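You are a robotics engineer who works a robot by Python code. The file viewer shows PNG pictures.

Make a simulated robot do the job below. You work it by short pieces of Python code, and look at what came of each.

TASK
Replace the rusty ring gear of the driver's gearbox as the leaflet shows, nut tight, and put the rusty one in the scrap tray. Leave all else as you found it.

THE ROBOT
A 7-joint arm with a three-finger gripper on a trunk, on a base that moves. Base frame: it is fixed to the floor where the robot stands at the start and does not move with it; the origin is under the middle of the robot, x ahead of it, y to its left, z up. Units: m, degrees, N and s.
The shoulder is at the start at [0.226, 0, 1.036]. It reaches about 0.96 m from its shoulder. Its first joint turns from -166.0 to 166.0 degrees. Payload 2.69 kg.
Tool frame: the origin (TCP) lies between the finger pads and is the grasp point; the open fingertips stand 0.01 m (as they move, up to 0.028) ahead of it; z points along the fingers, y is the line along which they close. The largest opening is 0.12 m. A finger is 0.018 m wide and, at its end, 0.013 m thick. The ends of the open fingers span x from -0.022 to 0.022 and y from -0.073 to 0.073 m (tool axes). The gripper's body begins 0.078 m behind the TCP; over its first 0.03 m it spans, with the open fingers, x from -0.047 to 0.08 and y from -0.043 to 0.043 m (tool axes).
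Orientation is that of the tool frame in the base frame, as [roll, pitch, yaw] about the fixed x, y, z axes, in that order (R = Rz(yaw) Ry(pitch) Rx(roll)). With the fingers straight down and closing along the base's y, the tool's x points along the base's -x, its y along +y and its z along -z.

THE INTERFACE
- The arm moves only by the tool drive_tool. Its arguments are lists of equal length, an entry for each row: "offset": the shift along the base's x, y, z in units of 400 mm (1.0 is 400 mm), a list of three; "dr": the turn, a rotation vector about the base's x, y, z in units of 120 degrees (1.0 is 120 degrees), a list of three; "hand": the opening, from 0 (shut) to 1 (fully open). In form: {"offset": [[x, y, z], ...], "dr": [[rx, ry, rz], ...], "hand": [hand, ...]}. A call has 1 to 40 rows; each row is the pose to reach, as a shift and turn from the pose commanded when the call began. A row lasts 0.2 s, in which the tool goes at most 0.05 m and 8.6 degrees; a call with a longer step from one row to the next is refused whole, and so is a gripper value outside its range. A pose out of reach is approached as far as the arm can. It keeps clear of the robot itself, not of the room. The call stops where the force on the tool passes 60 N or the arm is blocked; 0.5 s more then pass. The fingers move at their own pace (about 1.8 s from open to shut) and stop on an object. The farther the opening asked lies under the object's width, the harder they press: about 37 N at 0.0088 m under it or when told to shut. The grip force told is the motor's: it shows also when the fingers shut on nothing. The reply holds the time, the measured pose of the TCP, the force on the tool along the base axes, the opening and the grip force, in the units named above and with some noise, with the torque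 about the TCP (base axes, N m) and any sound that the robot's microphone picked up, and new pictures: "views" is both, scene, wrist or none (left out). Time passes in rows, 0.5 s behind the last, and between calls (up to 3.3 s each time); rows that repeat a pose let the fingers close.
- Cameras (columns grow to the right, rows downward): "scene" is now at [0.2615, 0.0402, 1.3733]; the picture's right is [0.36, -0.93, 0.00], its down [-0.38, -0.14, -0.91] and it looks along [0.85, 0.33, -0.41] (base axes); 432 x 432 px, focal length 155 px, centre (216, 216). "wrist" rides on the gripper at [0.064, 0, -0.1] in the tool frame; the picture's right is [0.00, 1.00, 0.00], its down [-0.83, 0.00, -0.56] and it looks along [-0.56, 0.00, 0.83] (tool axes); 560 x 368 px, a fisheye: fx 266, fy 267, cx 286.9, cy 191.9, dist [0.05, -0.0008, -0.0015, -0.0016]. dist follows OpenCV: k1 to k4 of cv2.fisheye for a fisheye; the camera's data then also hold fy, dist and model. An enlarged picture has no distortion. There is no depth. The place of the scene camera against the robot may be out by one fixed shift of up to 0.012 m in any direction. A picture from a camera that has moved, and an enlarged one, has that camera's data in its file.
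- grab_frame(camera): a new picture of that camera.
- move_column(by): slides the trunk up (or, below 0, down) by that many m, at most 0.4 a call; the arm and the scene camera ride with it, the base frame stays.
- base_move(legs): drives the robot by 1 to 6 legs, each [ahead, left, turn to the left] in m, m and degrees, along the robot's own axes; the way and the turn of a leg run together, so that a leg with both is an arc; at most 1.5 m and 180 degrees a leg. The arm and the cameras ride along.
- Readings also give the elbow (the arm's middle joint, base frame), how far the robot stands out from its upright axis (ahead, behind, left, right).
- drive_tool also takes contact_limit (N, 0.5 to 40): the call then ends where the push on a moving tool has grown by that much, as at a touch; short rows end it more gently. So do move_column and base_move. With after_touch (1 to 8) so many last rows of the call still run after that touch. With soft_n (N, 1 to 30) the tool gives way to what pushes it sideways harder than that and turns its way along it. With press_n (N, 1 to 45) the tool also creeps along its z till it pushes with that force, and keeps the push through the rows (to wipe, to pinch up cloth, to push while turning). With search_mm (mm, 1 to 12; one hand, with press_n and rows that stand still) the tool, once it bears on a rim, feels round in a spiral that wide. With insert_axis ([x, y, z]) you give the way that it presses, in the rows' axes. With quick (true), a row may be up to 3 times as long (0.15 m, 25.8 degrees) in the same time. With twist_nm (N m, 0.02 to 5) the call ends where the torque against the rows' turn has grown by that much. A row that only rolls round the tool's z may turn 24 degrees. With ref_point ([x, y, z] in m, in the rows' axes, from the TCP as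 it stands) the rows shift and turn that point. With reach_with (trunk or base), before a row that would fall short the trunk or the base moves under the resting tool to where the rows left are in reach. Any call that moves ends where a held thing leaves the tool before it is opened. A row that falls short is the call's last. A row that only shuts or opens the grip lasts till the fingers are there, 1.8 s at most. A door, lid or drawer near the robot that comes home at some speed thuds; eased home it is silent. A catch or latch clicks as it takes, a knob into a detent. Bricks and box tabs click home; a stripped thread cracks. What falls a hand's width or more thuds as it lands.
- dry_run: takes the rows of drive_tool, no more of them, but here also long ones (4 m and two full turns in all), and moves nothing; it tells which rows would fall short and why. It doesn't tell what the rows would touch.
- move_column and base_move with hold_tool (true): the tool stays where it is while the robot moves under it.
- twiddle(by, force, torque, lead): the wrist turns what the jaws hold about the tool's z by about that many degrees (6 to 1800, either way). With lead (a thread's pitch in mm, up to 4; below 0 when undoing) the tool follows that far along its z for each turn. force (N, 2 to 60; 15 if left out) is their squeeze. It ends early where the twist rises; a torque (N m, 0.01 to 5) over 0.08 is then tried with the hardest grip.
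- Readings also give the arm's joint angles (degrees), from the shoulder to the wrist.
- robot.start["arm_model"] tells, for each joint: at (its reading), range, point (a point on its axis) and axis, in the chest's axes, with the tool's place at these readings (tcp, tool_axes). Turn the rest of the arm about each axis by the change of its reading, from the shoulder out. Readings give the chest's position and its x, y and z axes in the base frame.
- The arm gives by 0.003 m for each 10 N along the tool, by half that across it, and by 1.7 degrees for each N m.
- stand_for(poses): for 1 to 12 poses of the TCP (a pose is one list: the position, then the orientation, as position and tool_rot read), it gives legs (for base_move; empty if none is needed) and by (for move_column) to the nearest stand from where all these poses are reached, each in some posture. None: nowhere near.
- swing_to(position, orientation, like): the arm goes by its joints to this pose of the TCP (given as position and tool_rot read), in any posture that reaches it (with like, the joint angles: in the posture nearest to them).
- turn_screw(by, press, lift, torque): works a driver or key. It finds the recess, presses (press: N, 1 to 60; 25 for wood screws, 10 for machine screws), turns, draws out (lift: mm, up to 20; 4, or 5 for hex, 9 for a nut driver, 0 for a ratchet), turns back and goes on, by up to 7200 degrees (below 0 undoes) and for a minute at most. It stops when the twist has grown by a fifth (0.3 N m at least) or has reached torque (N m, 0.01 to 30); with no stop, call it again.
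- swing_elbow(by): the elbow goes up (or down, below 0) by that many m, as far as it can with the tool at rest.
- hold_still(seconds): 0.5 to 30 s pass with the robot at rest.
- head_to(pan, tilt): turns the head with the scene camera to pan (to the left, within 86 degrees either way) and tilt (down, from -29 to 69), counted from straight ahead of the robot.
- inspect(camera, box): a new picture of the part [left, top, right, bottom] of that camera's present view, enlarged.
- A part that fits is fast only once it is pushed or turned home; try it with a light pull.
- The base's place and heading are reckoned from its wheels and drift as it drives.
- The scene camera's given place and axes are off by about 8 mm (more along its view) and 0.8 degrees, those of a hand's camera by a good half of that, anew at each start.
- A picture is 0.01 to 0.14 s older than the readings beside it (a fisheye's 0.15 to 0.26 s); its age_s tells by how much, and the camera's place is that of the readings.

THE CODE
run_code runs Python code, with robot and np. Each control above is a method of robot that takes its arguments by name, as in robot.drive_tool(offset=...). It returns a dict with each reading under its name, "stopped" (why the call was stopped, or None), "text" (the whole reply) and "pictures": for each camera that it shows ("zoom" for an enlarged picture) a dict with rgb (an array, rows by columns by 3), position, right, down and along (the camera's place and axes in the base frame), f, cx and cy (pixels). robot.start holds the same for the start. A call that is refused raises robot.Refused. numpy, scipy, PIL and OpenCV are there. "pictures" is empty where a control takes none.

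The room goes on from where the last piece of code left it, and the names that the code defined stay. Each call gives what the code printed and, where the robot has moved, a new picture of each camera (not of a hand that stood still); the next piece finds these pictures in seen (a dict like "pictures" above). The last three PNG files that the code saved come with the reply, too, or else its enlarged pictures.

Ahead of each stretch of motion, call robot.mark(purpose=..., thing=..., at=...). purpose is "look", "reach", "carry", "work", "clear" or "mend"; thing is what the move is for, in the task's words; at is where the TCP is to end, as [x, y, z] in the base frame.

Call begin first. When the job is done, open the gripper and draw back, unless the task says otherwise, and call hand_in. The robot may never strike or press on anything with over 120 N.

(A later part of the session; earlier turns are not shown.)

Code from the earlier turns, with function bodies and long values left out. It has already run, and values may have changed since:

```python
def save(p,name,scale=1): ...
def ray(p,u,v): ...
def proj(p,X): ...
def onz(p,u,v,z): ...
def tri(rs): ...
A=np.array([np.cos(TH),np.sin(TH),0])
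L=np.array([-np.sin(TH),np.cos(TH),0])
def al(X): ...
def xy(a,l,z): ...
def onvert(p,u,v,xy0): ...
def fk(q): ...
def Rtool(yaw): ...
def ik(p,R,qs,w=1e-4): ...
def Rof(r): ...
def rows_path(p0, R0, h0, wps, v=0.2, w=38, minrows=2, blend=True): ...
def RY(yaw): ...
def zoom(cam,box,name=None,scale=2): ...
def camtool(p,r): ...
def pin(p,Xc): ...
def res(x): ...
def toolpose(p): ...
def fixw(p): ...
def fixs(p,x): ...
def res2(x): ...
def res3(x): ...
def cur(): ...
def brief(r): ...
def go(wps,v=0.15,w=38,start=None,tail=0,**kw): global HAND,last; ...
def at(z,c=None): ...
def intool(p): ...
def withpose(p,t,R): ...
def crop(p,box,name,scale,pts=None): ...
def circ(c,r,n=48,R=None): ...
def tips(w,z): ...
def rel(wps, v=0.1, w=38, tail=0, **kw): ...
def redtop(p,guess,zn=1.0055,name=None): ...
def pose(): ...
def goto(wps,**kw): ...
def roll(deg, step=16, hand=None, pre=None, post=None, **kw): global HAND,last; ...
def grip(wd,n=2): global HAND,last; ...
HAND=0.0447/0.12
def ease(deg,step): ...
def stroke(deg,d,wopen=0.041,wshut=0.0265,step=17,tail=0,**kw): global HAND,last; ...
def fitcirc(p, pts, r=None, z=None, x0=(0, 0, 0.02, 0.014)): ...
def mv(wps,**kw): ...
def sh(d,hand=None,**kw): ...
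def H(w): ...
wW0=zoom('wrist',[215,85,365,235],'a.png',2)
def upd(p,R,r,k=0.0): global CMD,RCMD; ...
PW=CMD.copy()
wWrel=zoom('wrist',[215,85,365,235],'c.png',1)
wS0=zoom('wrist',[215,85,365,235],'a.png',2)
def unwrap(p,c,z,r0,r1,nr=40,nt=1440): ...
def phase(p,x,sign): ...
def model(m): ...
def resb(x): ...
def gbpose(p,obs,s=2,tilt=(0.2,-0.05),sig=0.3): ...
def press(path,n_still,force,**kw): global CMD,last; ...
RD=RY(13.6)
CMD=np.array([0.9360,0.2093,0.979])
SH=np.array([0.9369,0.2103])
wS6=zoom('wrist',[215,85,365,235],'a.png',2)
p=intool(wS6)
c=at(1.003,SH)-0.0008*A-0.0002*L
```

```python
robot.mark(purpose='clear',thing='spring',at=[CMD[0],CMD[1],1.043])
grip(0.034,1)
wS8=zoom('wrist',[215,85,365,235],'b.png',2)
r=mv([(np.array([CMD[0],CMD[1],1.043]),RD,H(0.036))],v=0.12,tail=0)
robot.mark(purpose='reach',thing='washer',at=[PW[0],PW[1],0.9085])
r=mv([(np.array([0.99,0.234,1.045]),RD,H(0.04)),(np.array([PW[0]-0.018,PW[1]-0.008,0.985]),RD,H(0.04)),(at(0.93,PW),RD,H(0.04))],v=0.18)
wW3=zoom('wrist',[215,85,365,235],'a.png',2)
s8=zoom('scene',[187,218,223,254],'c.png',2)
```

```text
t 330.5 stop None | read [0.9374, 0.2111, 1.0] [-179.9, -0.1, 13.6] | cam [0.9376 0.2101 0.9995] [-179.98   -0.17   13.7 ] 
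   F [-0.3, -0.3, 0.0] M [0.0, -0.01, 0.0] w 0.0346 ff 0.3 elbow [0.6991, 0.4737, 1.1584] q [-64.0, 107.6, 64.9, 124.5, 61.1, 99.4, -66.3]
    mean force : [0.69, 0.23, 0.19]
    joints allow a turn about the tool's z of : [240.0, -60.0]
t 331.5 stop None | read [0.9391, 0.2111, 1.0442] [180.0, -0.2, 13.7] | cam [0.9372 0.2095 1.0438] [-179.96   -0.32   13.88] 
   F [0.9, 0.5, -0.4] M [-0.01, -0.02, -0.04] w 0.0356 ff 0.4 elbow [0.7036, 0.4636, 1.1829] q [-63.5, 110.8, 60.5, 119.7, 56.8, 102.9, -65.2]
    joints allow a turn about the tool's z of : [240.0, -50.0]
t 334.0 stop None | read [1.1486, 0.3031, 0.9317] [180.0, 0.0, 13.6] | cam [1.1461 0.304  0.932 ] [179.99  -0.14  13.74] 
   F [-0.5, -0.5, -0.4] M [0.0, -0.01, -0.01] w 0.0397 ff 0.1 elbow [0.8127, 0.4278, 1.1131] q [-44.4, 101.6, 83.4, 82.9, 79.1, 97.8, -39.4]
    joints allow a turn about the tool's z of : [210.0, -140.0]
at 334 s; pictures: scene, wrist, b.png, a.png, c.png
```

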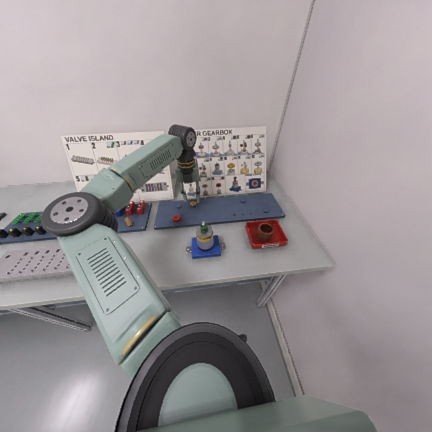

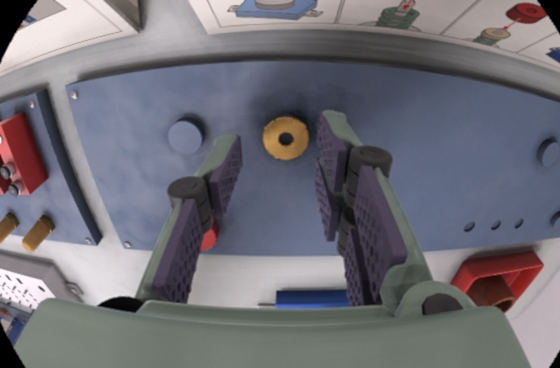

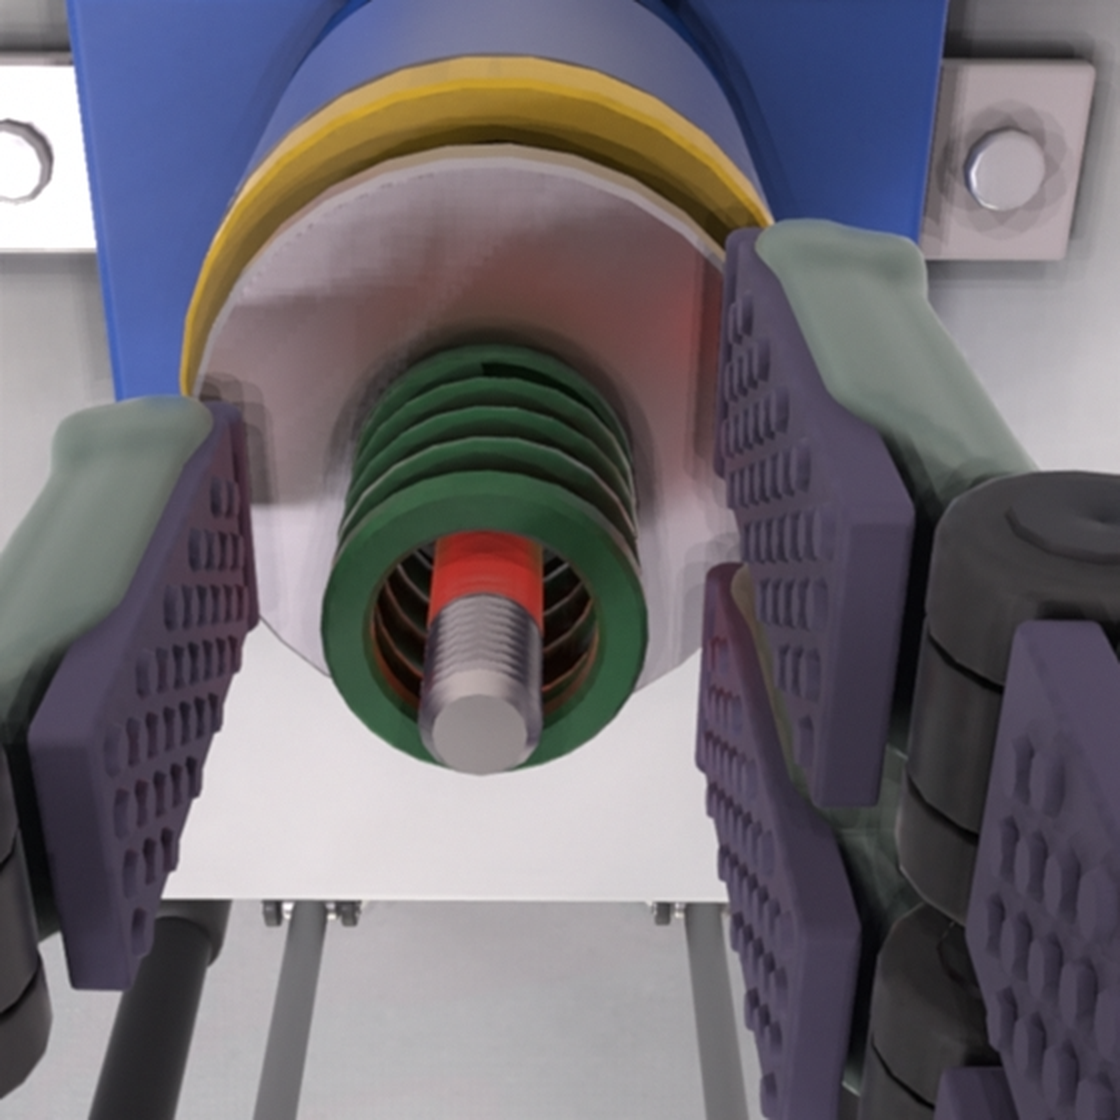

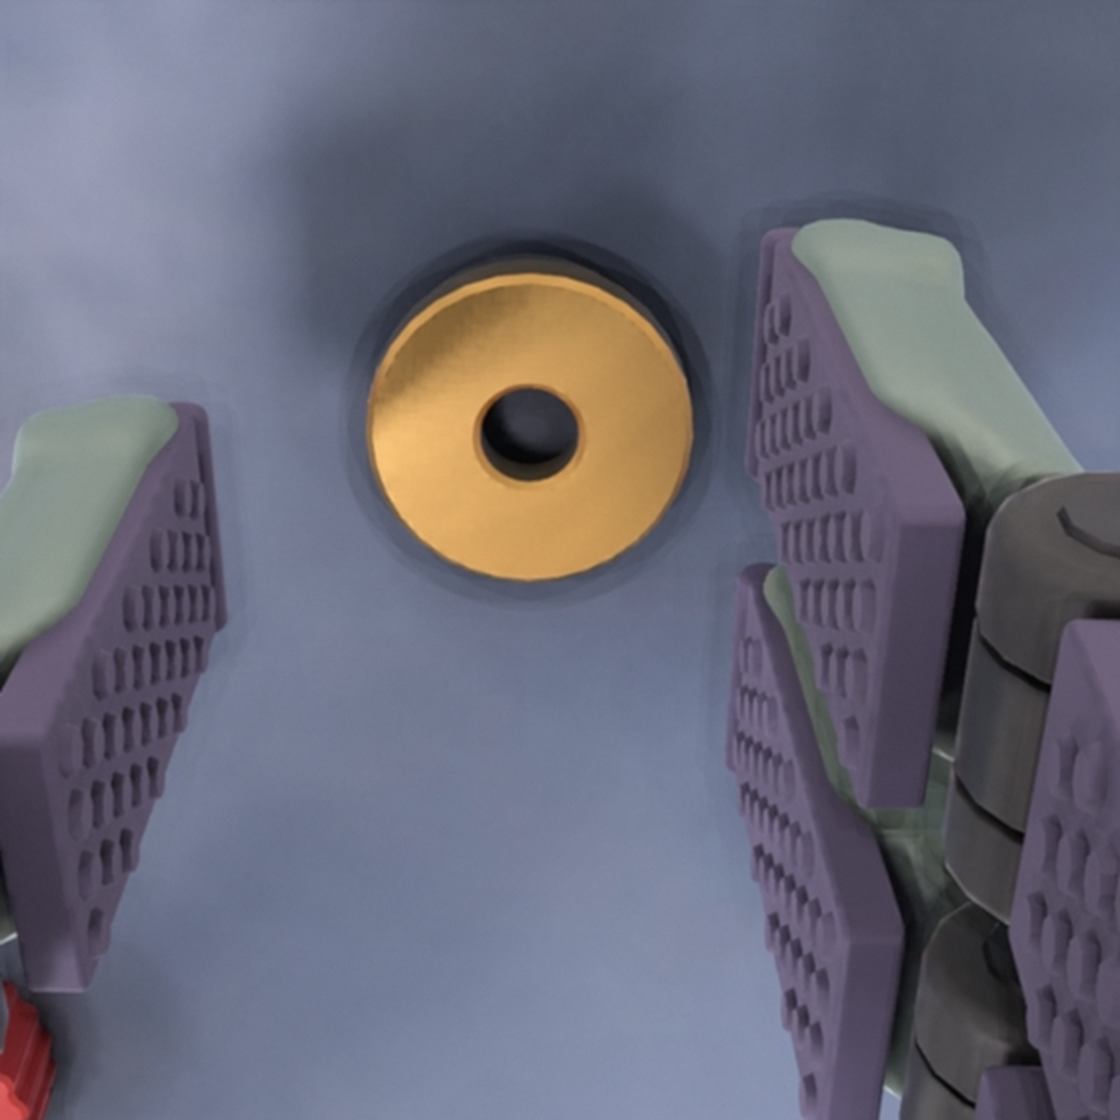

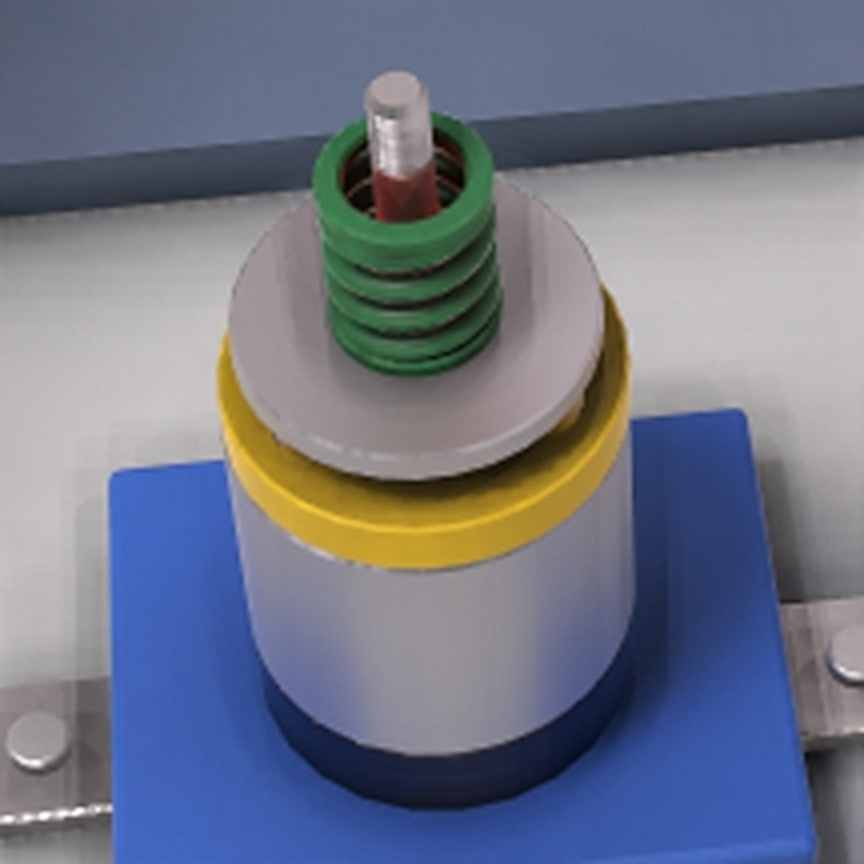

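```python
c0,e0=fitcirc(intool(wWrel),np.array([(303,545),(675,545),(489,374),(489,716)])/2,r=0.01385,x0=(0,0,0.02,0.01385))
c1,e1=fitcirc(intool(wW3),np.array([(367,428),(694,425),(530,273),(530,581)])/2,r=0.01385,x0=(0,0,0.04,0.01385))
print(c0,e0,c1,e1)
save(wWrel,'a.png',2); save(wW0,'b.png',2)
```

```text
[-0.0006  0.0007  0.0224  0.0138] 0.07782821360710797 [-0.0008  0.0037  0.0462  0.0138] 0.02530062609501331
at 334 s; pictures: a.png, b.png
```

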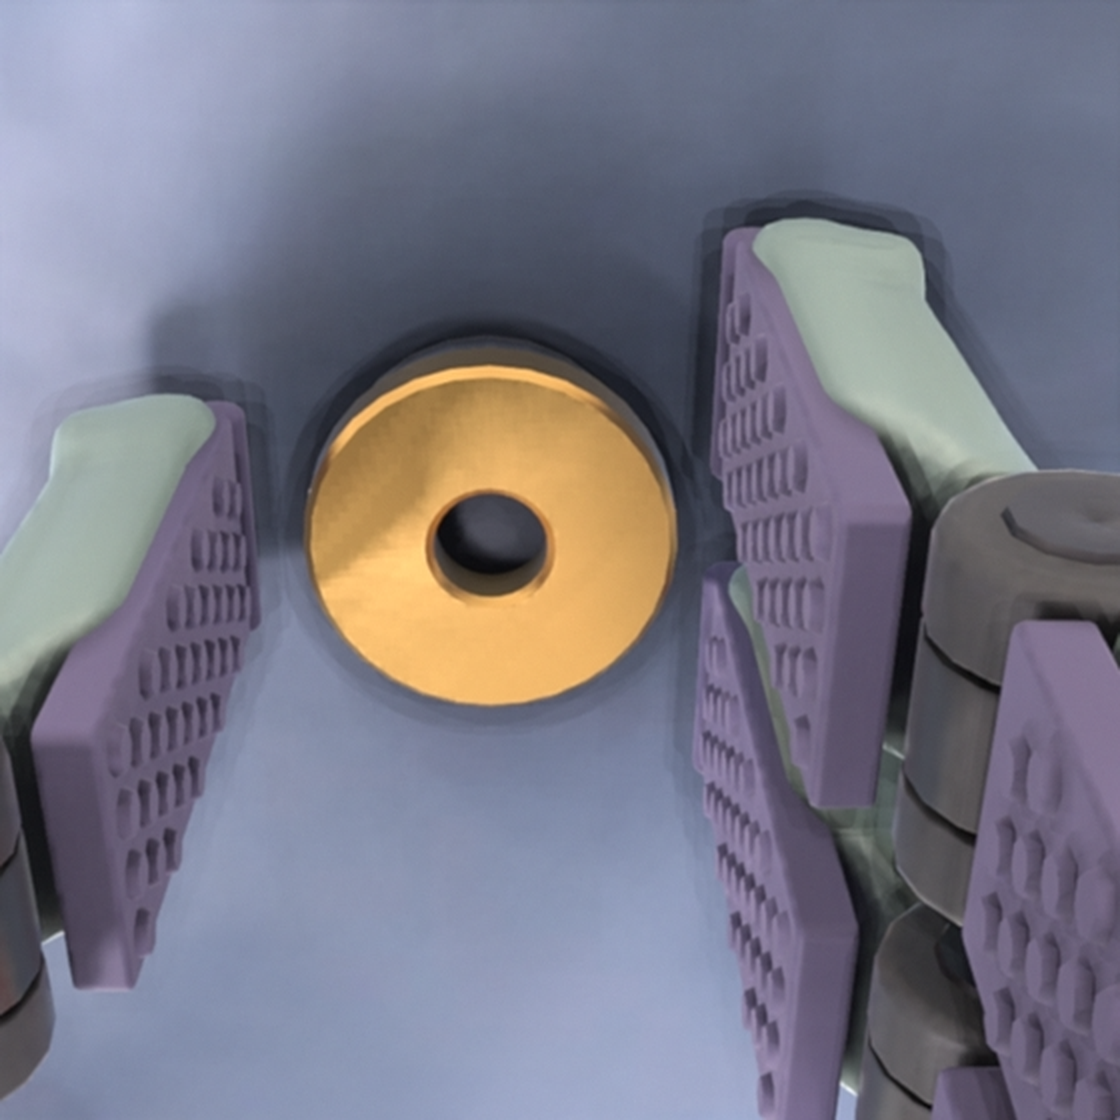

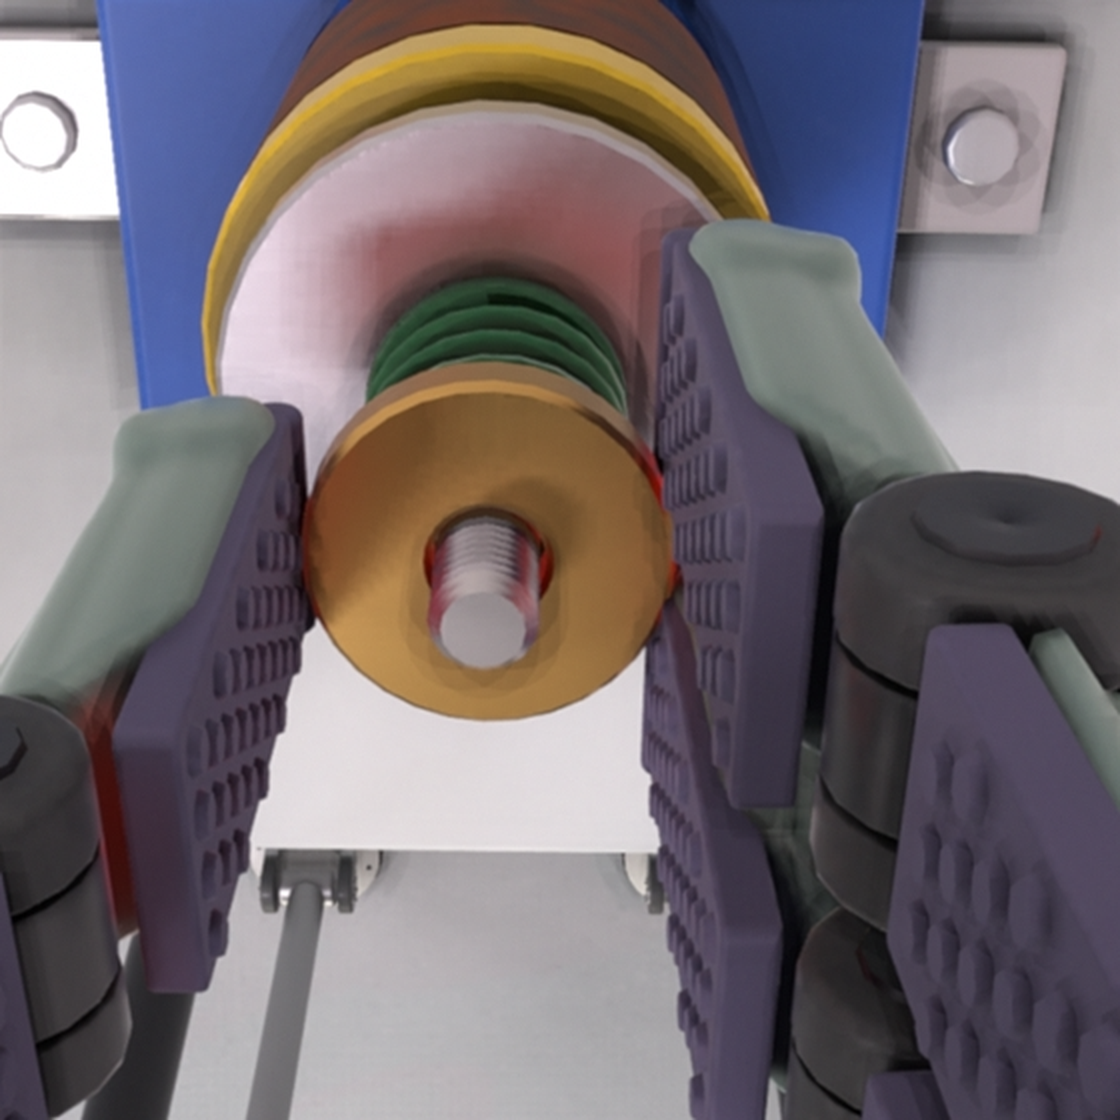

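```python
c=at(0.908,PW)-0.0025*L
r=mv([(c+np.array([0,0,0.01]),RD,H(0.038)),(c,RD,H(0.038))],v=0.04)
wW4=zoom('wrist',[215,85,365,235],'a.png',2)
```

```text
t 335.3 stop None | read [1.1486, 0.2993, 0.9093] [180.0, -0.1, 13.6] | cam [1.148 0.301 0.911] [179.99  -0.15  13.8 ] 
   F [-0.6, -0.2, -0.6] M [-0.03, 0.02, 0.0] w 0.0377 ff 0.1 elbow [0.815, 0.4297, 1.1006] q [-44.3, 100.1, 84.9, 84.1, 80.4, 96.0, -40.3]
    joints allow a turn about the tool's z of : [210.0, -140.0]
at 335 s; pictures: scene, wrist, a.png
```

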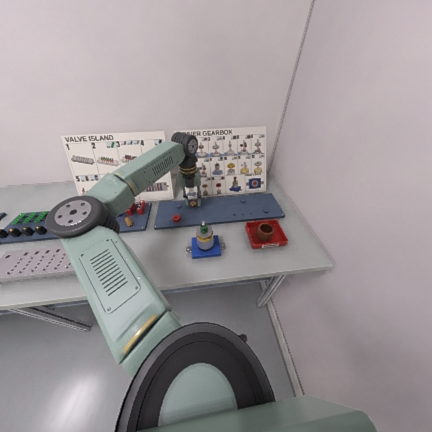

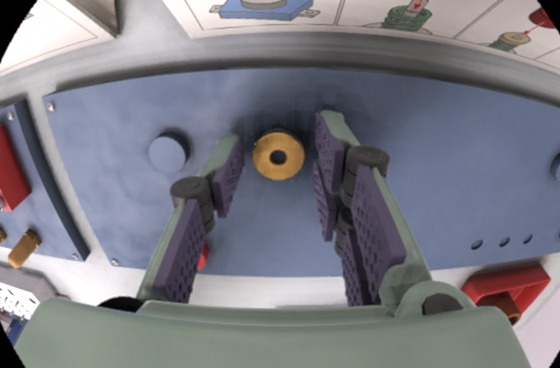

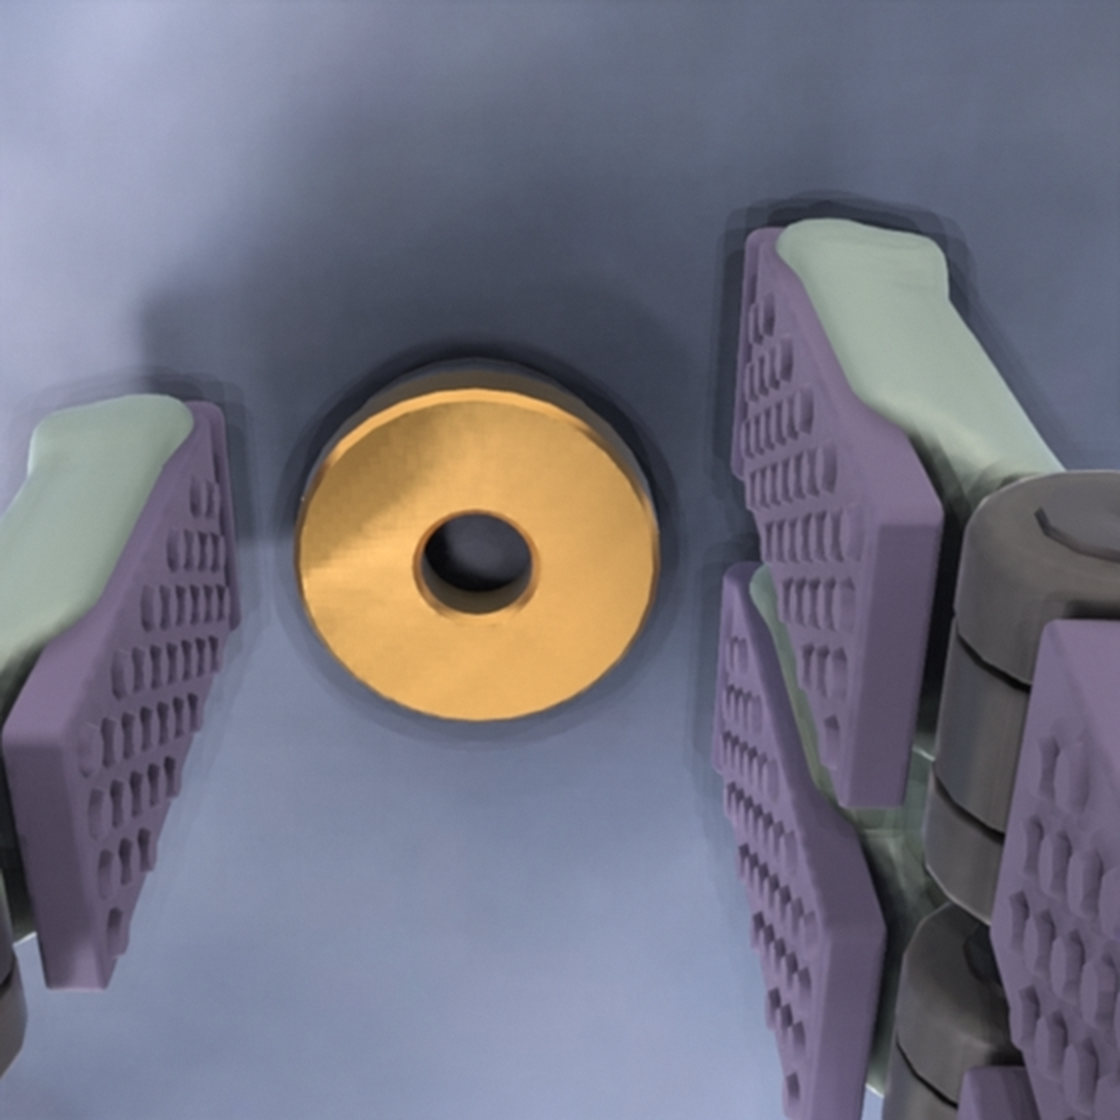

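```python
c1,e1=fitcirc(intool(wW4),np.array([(295,560),(661,555),(478,388),(478,721)])/2,r=0.01385,x0=(0,0,0.04,0.01385))
c0,e0=fitcirc(intool(wWrel),np.array([(305,543),(677,540),(491,365),(491,706)])/2,r=0.01385,x0=(0,0,0.02,0.01385))
c2,e2=fitcirc(intool(wW0),np.array([(304,555),(676,555),(490,388),(490,720)])/2,r=0.01385,x0=(0,0,0.02,0.01385))
print(c1,c0,c2)
```

```text
[-0.0023 -0.0002  0.0245  0.0138] [-0.0001  0.0009  0.0232  0.0138] [-0.0019  0.0008  0.0238  0.0138]
at 335 s; pictures: none, as the robot has not moved
```

```python
r=mv([(CMD-0.0015*A+0.0005*L+np.array([0,0,-0.0017]),RD,H(0.034))],v=0.01,tail=0)
r=grip(0.0225,2)
wW5=zoom('wrist',[215,85,365,235],'a.png',2)
```

```text
t 336.2 stop None | read [1.148, 0.2992, 0.907] [180.0, -0.1, 13.6] | cam [1.1467 0.3    0.908 ] [179.91  -0.27  13.75] 
   F [-0.2, -0.2, 0.0] M [-0.02, 0.04, -0.03] w 0.0336 ff 0.1 elbow [0.8123, 0.4317, 1.0993] q [-44.6, 100.0, 84.9, 84.8, 80.5, 95.8, -40.6]
    joints allow a turn about the tool's z of : [210.0, -140.0]
t 337.0 stop None | read [1.1472, 0.3, 0.9078] [180.0, -0.1, 13.7] | cam [1.1466 0.3007 0.9082] [-179.9    -0.15   13.79] 
   F [0.0, 0.4, 0.2] M [0.07, 0.02, -0.01] w 0.0266 ff 11.0 elbow [0.8145, 0.4298, 1.0988] q [-44.6, 100.0, 84.9, 84.8, 80.5, 95.8, -40.6]
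    mean force : [-0.2, 0.89, 0.28]
    joints allow a turn about the tool's z of : [210.0, -140.0]
at 337 s; pictures: scene, wrist, a.png
```

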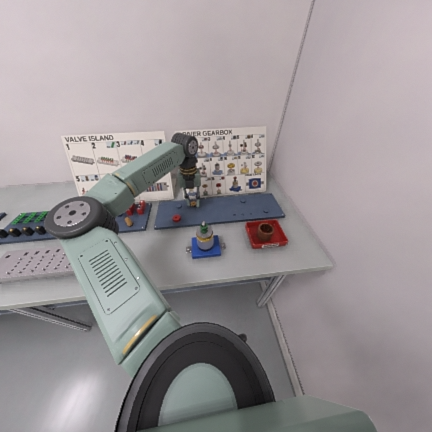

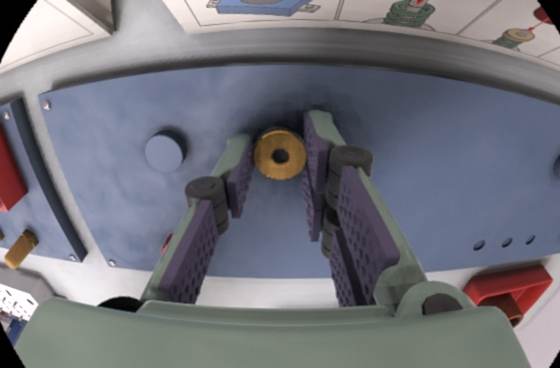

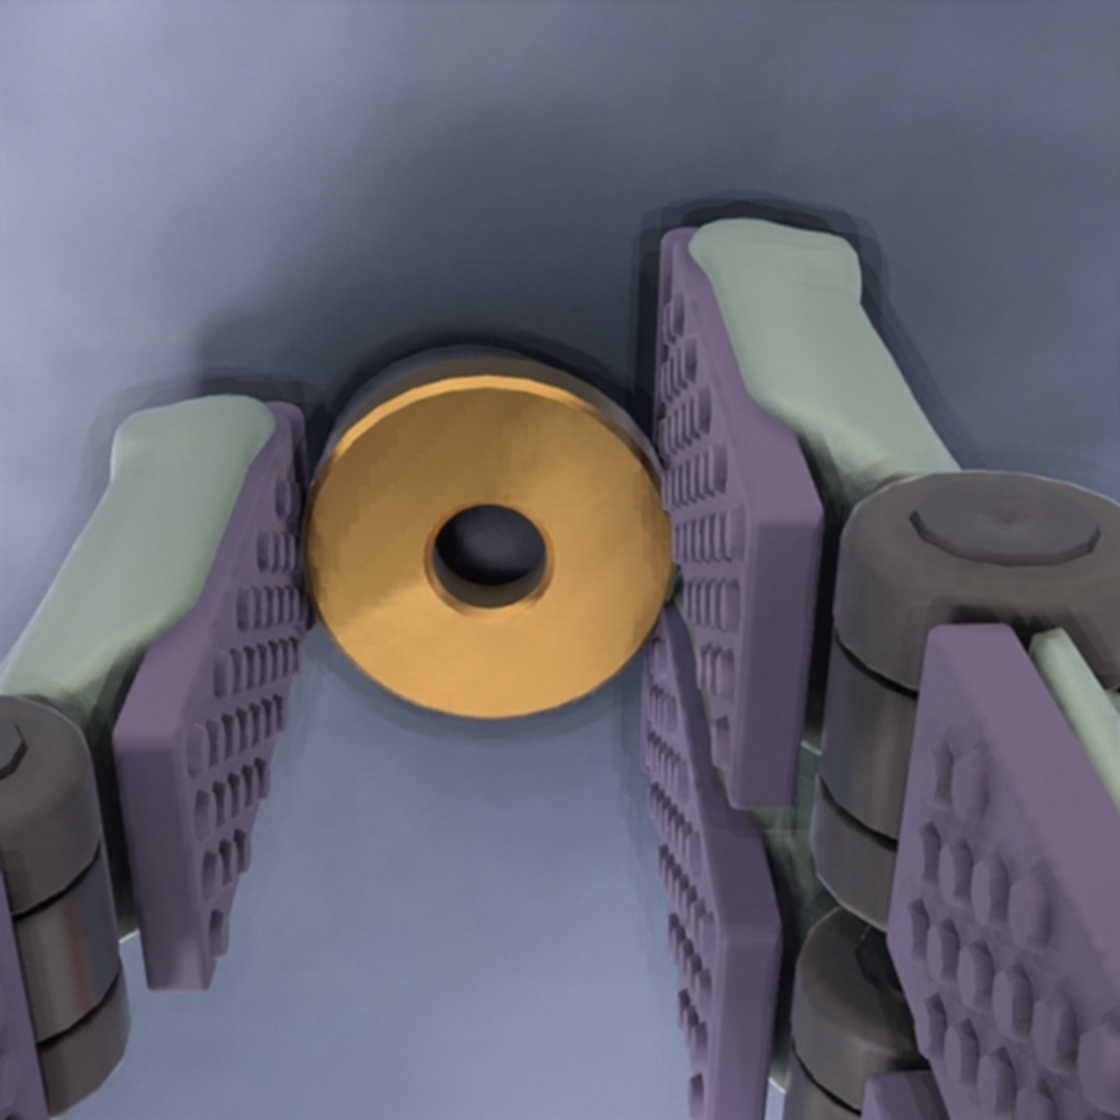

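```python
SH2=np.array([0.9367,0.2104])
robot.mark(purpose='carry',thing='washer',at=[0.9367,0.2104,1.0147])
p0=CMD.copy()
r=mv([(p0+np.array([0,0,0.035]),RD,HAND),(np.array([1.06,0.264,1.025]),RD,HAND),(np.array([0.96,0.2205,1.052]),RD,HAND),(at(1.045,SH2),RD,HAND)],v=0.18,tail=0)
r=mv([(at(1.033,SH2),RD,HAND)],v=0.03)
wW6=zoom('wrist',[215,85,365,235],'a.png',2)
s9=zoom('scene',[187,208,223,244],'c.png',2)
```

```text
t 339.6 stop None | read [0.9387, 0.2087, 1.0457] [180.0, -0.3, 13.6] | cam [0.9369 0.2085 1.046 ] [-179.94   -0.39   13.84] 
   F [0.5, -0.5, -0.3] M [-0.01, -0.01, -0.01] w 0.0266 ff 10.2 elbow [0.7003, 0.4626, 1.1827] q [-63.3, 110.7, 60.5, 120.0, 56.8, 102.8, -65.6]
    joints allow a turn about the tool's z of : [240.0, -50.0]
t 341.0 stop None | read [0.9372, 0.21, 1.035] [-180.0, -0.1, 13.5] | cam [0.9361 0.2101 1.0337] [-179.96   -0.18   13.84] 
   F [-0.7, 0.4, 0.1] M [0.01, 0.01, 0.02] w 0.0266 ff 10.8 elbow [0.7, 0.4667, 1.1776] q [-63.8, 109.8, 61.4, 121.3, 57.7, 102.0, -65.6]
    joints allow a turn about the tool's z of : [240.0, -50.0]
at 341 s; pictures: scene, wrist, a.png, c.png
```

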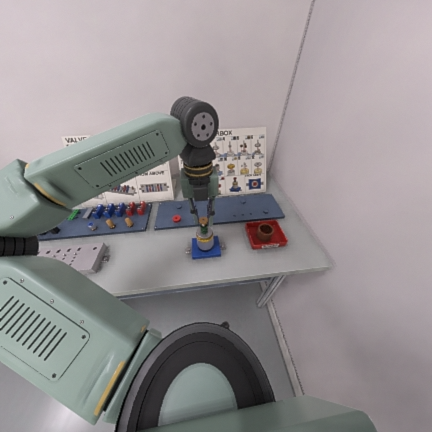

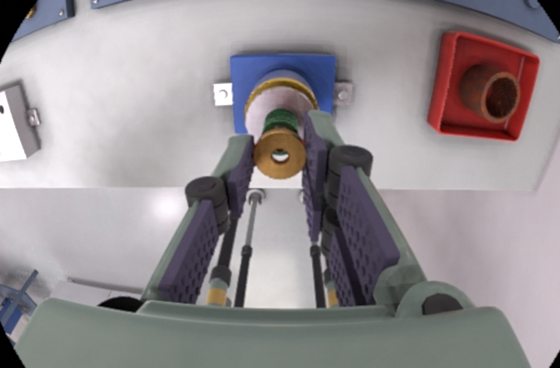

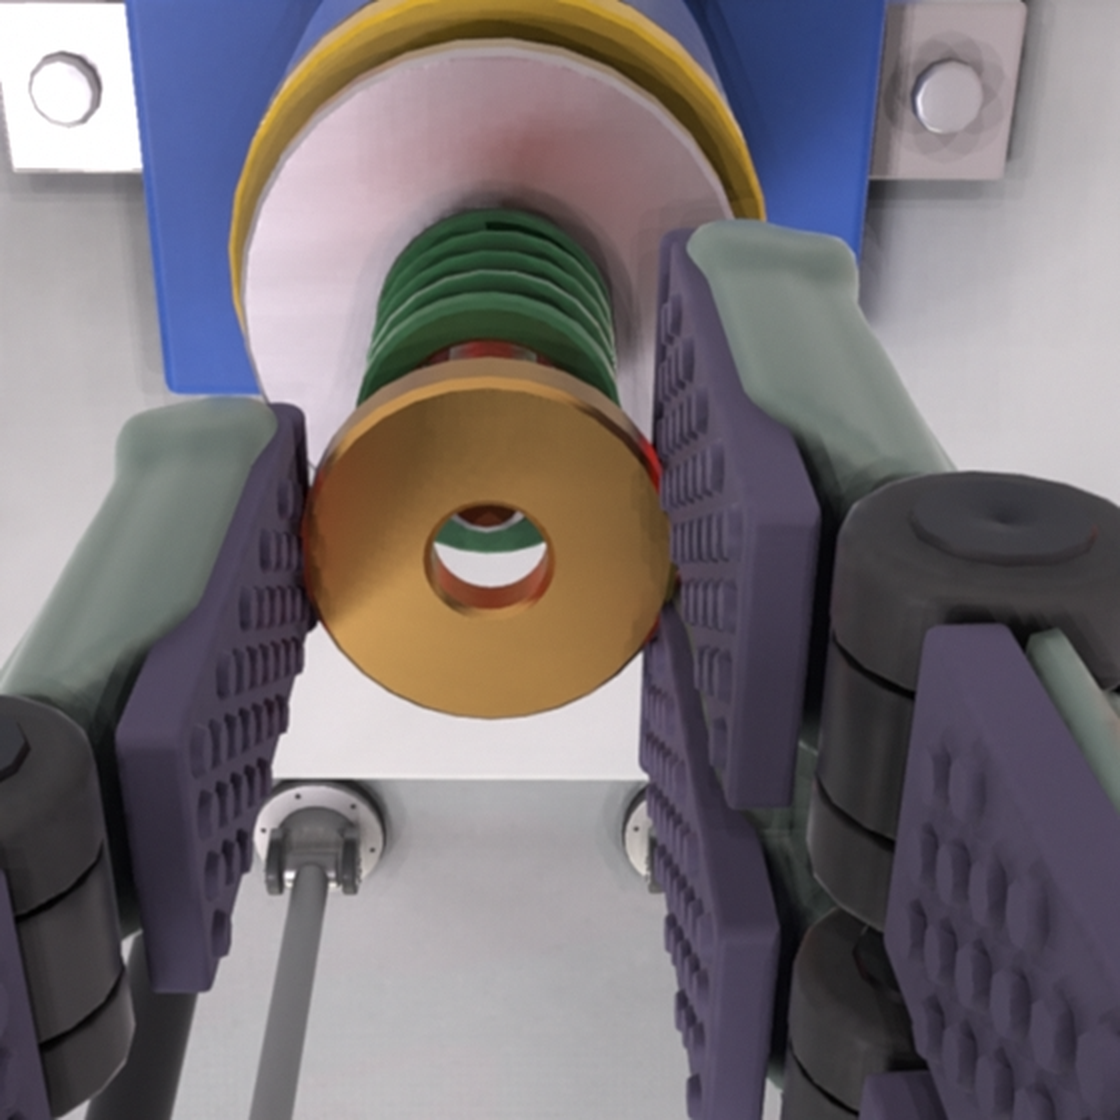

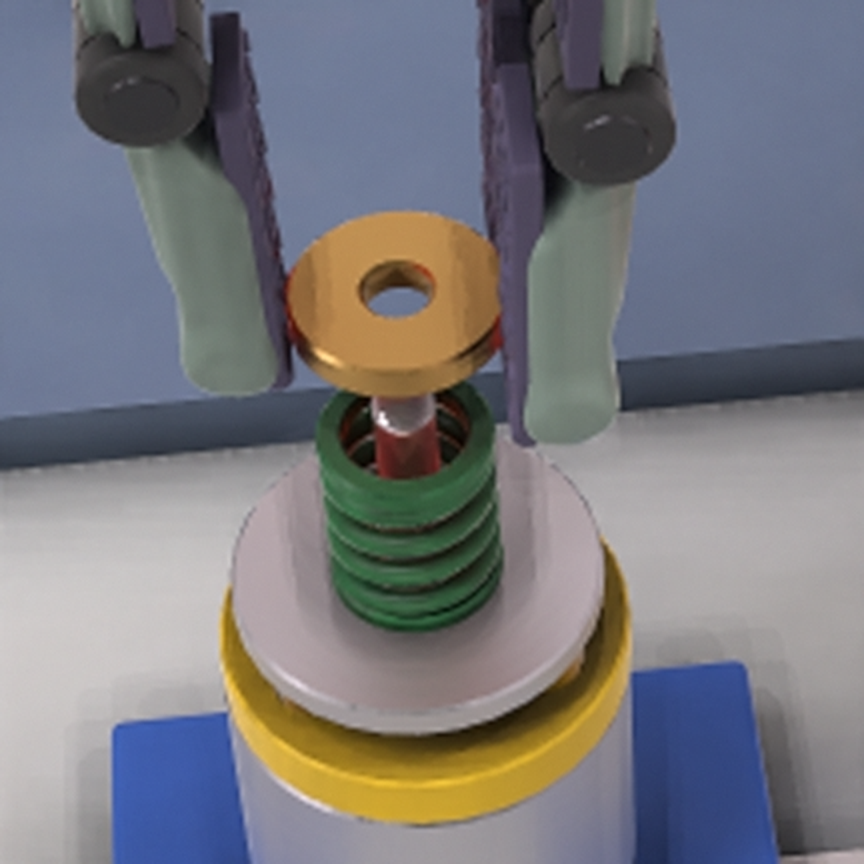

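```python
p=intool(wW6)
c1,e1=fitcirc(p,np.array([(303,555),(675,552),(489,379),(489,717)])/2,r=0.01385,x0=(0,0,0.04,0.01385)); print('washer',c1)
for zt in (0.030,0.032,0.034): print(zt,'tip near edge',onz(p,487/2,527/2,zt))
# reference: wS8 shaft top edges for radius
q=intool(wS8)
for zt in (-0.005,-0.003): print(onz(q,482/2,693/2,zt),onz(q,482/2,774/2,zt),onz(q,433/2,733/2,zt),onz(q,530/2,733/2,zt))
# differential by bolts/plate: wW0 (seated, z 1.0147)
q=intool(wW0)
for (pp,dz,b1,b2,pl) in ((q,0,(37,131),(983,147),(495,100)),(p,0.0195,(65,89),(949,96),(495,39))):
    m=(onz(pp,b1[0]/2,b1[1]/2,0.135+dz)+onz(pp,b2[0]/2,b2[1]/2,0.135+dz))/2
    print(m,np.linalg.norm(onz(pp,b1[0]/2,b1[1]/2,0.135+dz)-onz(pp,b2[0]/2,b2[1]/2,0.135+dz)),onz(pp,pl[0]/2,pl[1]/2,0.058+dz))
```

```text
washer [-0.001   0.0007  0.023   0.0138]
0.03 tip near edge [-0.0018  0.0004  0.03  ]
0.032 tip near edge [-0.0028  0.0003  0.032 ]
0.034 tip near edge [-0.0037  0.0003  0.034 ]
[ 0.0035  0.001  -0.005 ] [-0.0023  0.0009 -0.005 ] [ 0.0007 -0.0021 -0.005 ] [ 0.0007  0.0039 -0.005 ]
[ 0.0023  0.0009 -0.003 ] [-0.0036  0.0008 -0.003 ] [-0.0006 -0.0022 -0.003 ] [-0.0005  0.0039 -0.003 ]
[0.0018 0.0008 0.135 ] 0.11751758565772757 [0.0238 0.0007 0.058 ]
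[0.003  0.0001 0.1545] 0.11726522827657118 [0.0247 0.0003 0.0775]
at 341 s; pictures: none, as the robot has not moved
```

```python
c=CMD+0.0009*A+0.0003*L
r=mv([(np.array([c[0],c[1],1.031]),RD,HAND),(np.array([c[0],c[1],1.011]),RD,HAND)],v=0.012,contact_limit=2.0)
wW7=zoom('wrist',[215,85,365,235],'a.png',2)
s10=zoom('scene',[187,208,223,244],'c.png',2)
```

```text
t 342.6 stop stopped in row 5: the force on the tool changed by as much as was asked; the commanded pose now lies on the row's line, as far along as the tool got | read [0.9381, 0.212, 1.0289] [-180.0, -0.1, 13.6] | cam [0.9367 0.2103 1.0281] [179.98  -0.24  13.85] 
   F [0.0, -0.3, -0.1] M [0.0, 0.0, -0.01] w 0.0266 ff 10.3 elbow [0.7007, 0.4671, 1.1763] q [-63.9, 109.4, 62.0, 121.7, 58.3, 101.6, -65.5]
    joints allow a turn about the tool's z of : [240.0, -50.0]
    stopped in row 5 : the force on the tool changed by as much as was asked; the commanded pose now lies on the row's line, as far along as the tool got
at 343 s; pictures: scene, wrist, a.png, c.png
```

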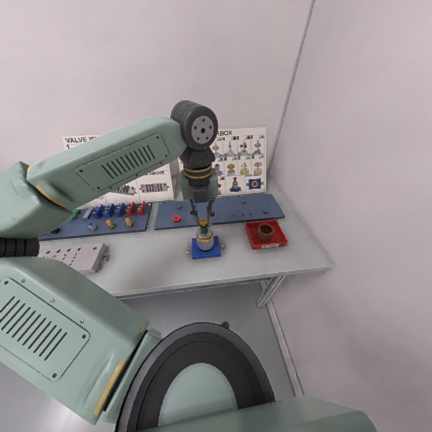

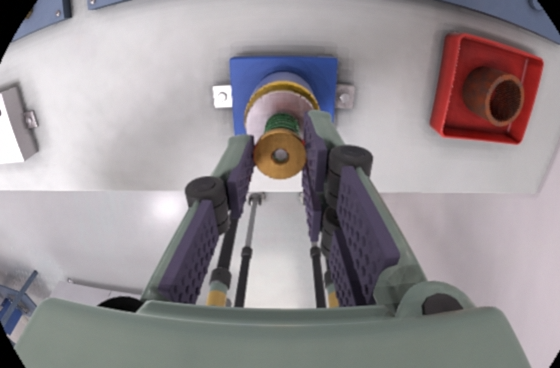

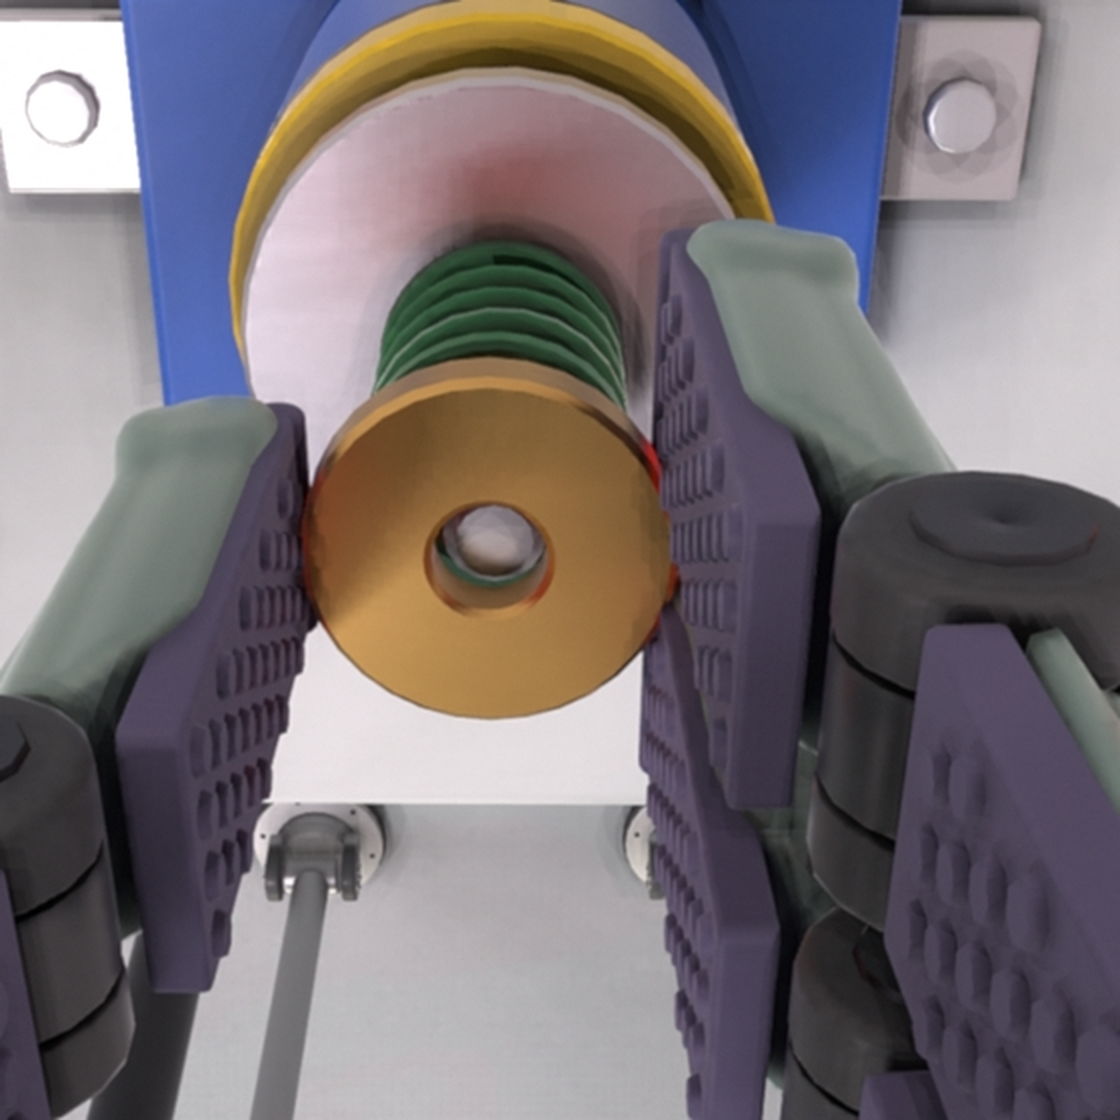

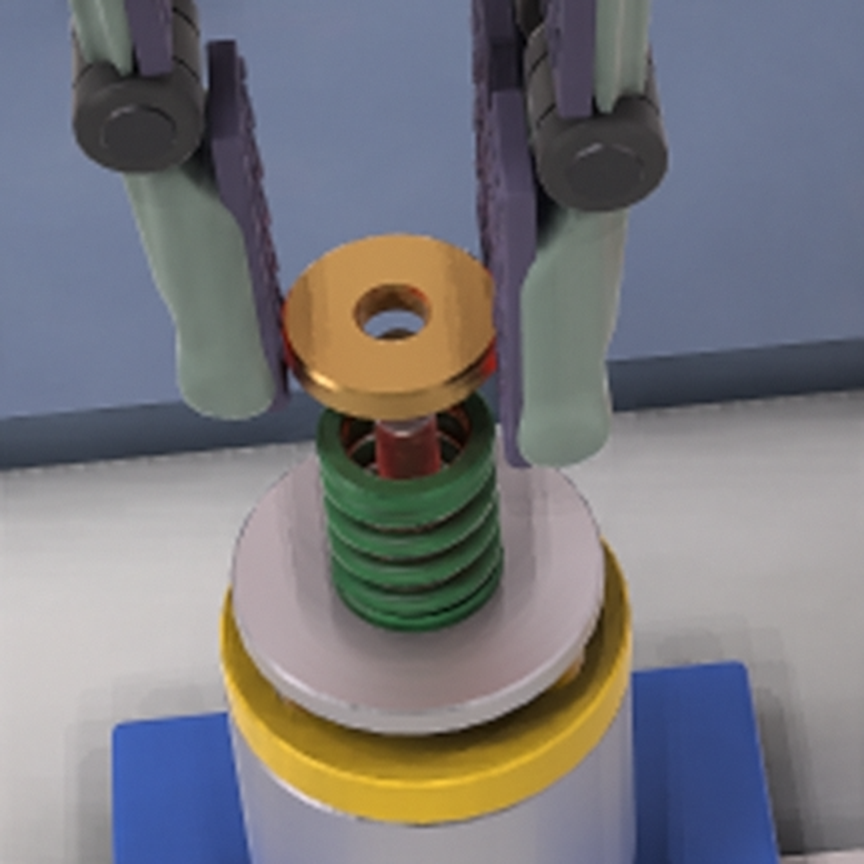

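```python
print(CMD)
c=CMD-0.0005*A-0.0005*L
r=mv([(c+np.array([0,0,-0.0005]),RD,HAND),(np.array([c[0],c[1],1.011]),RD,HAND)],v=0.012,contact_limit=3.0)
wW8=zoom('wrist',[215,85,365,235],'a.png',2)
s10=zoom('scene',[187,208,223,244],'c.png',2)
```

```text
[0.9375 0.2109 1.0289]
t 344.0 stop stopped in row 5: the force on the tool changed by as much as was asked; the commanded pose now lies on the row's line, as far along as the tool got | read [0.9372, 0.2098, 1.0286] [-180.0, -0.1, 13.5] | cam [0.9373 0.2107 1.0287] [179.93  -0.21  13.73] 
   F [0.1, 0.4, 0.0] M [0.0, 0.0, 0.01] w 0.0266 ff 10.1 elbow [0.6996, 0.4652, 1.1749] q [-63.9, 109.5, 62.1, 121.8, 58.3, 101.4, -65.6]
    joints allow a turn about the tool's z of : [240.0, -50.0]
    stopped in row 5 : the force on the tool changed by as much as was asked; the commanded pose now lies on the row's line, as far along as the tool got
at 344 s; pictures: scene, wrist, a.png, c.png
```

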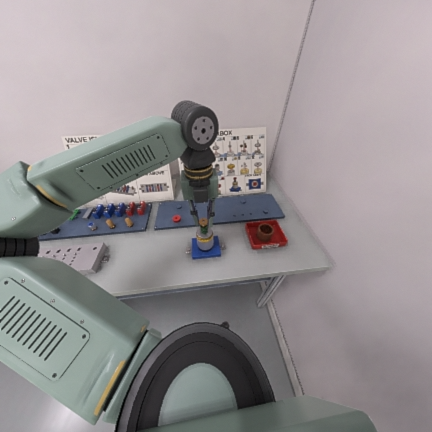

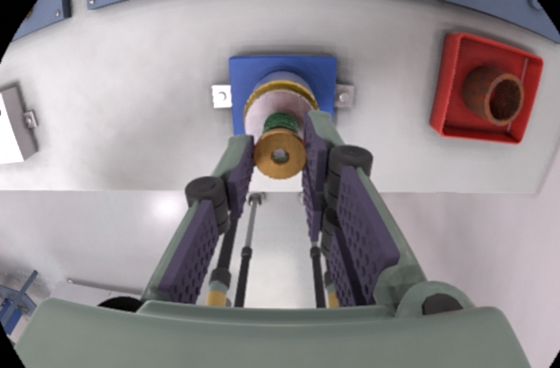

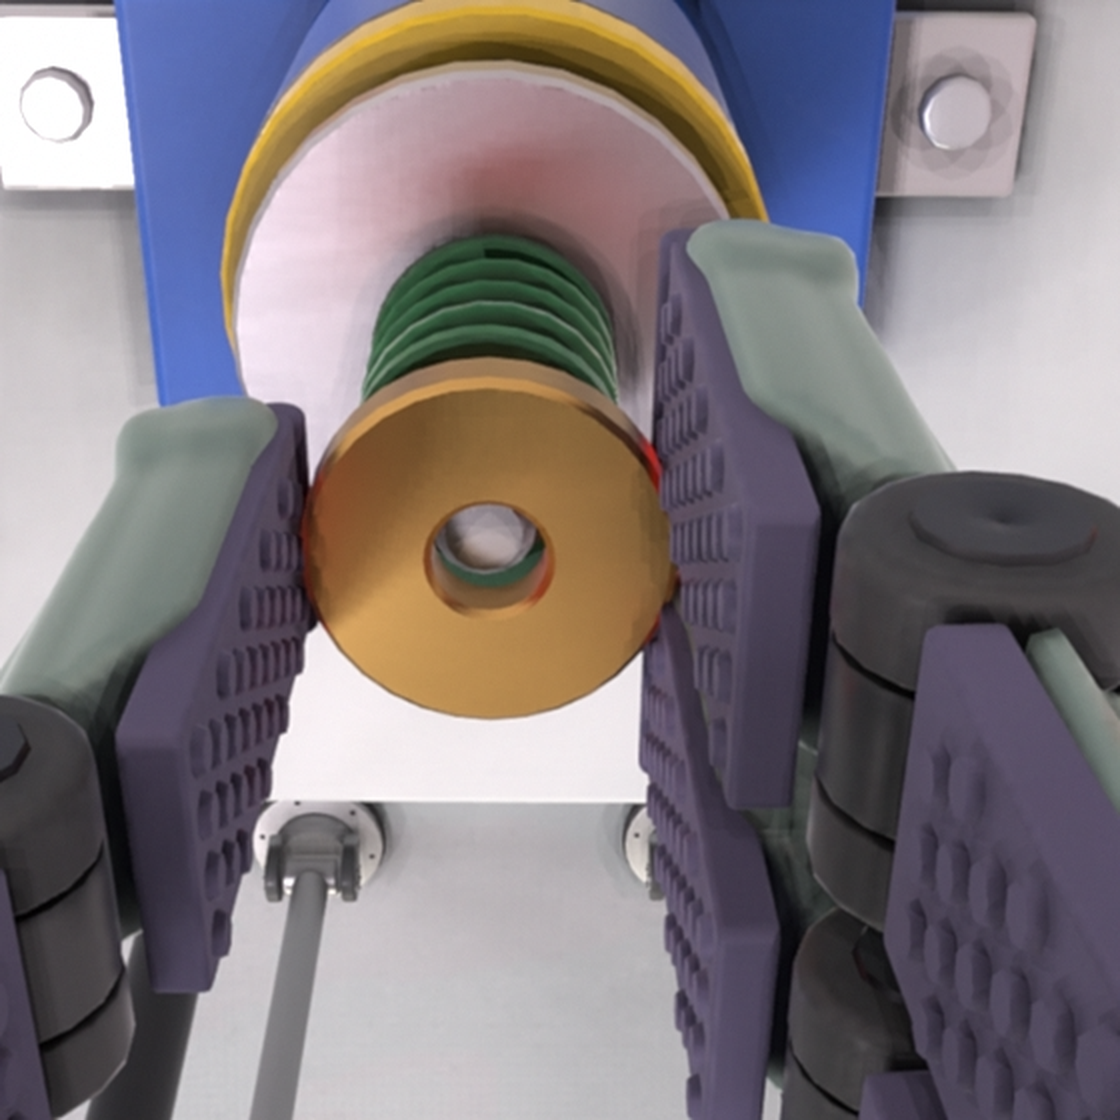

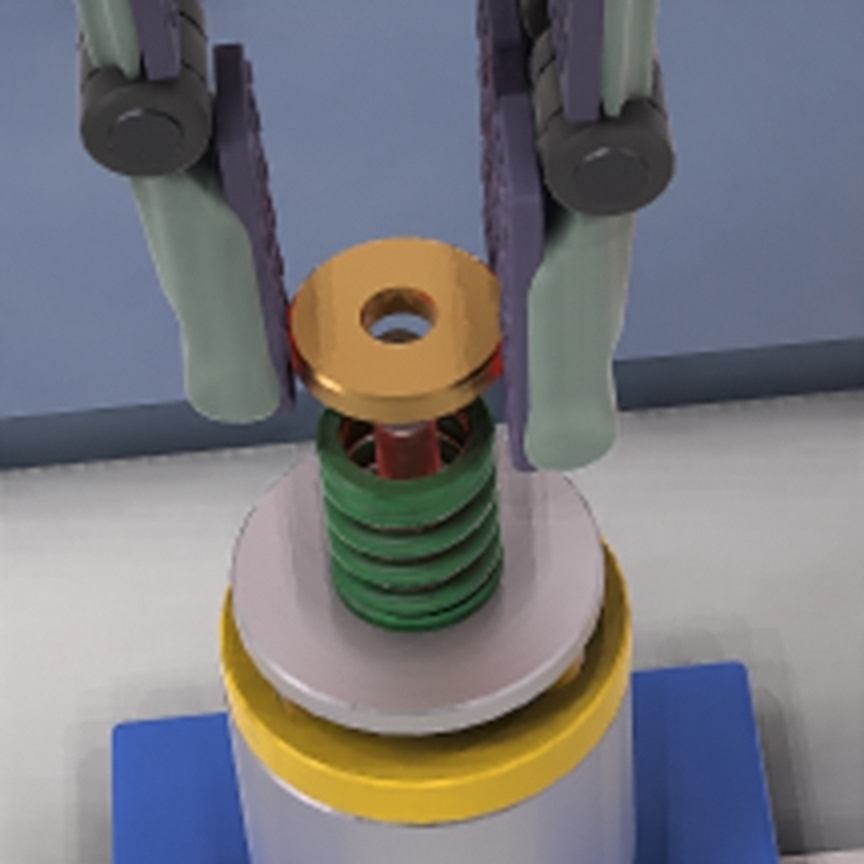

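```python
wH=zoom('wrist',[261,137,301,177],'a.png',2)
print(wH['rgb'].shape, CMD)
sH=zoom('scene',[196,214,214,232],'b.png',2)
```

```text
(560, 560, 3) [0.9371 0.2103 1.0286]
at 344 s; pictures: a.png, b.png
```

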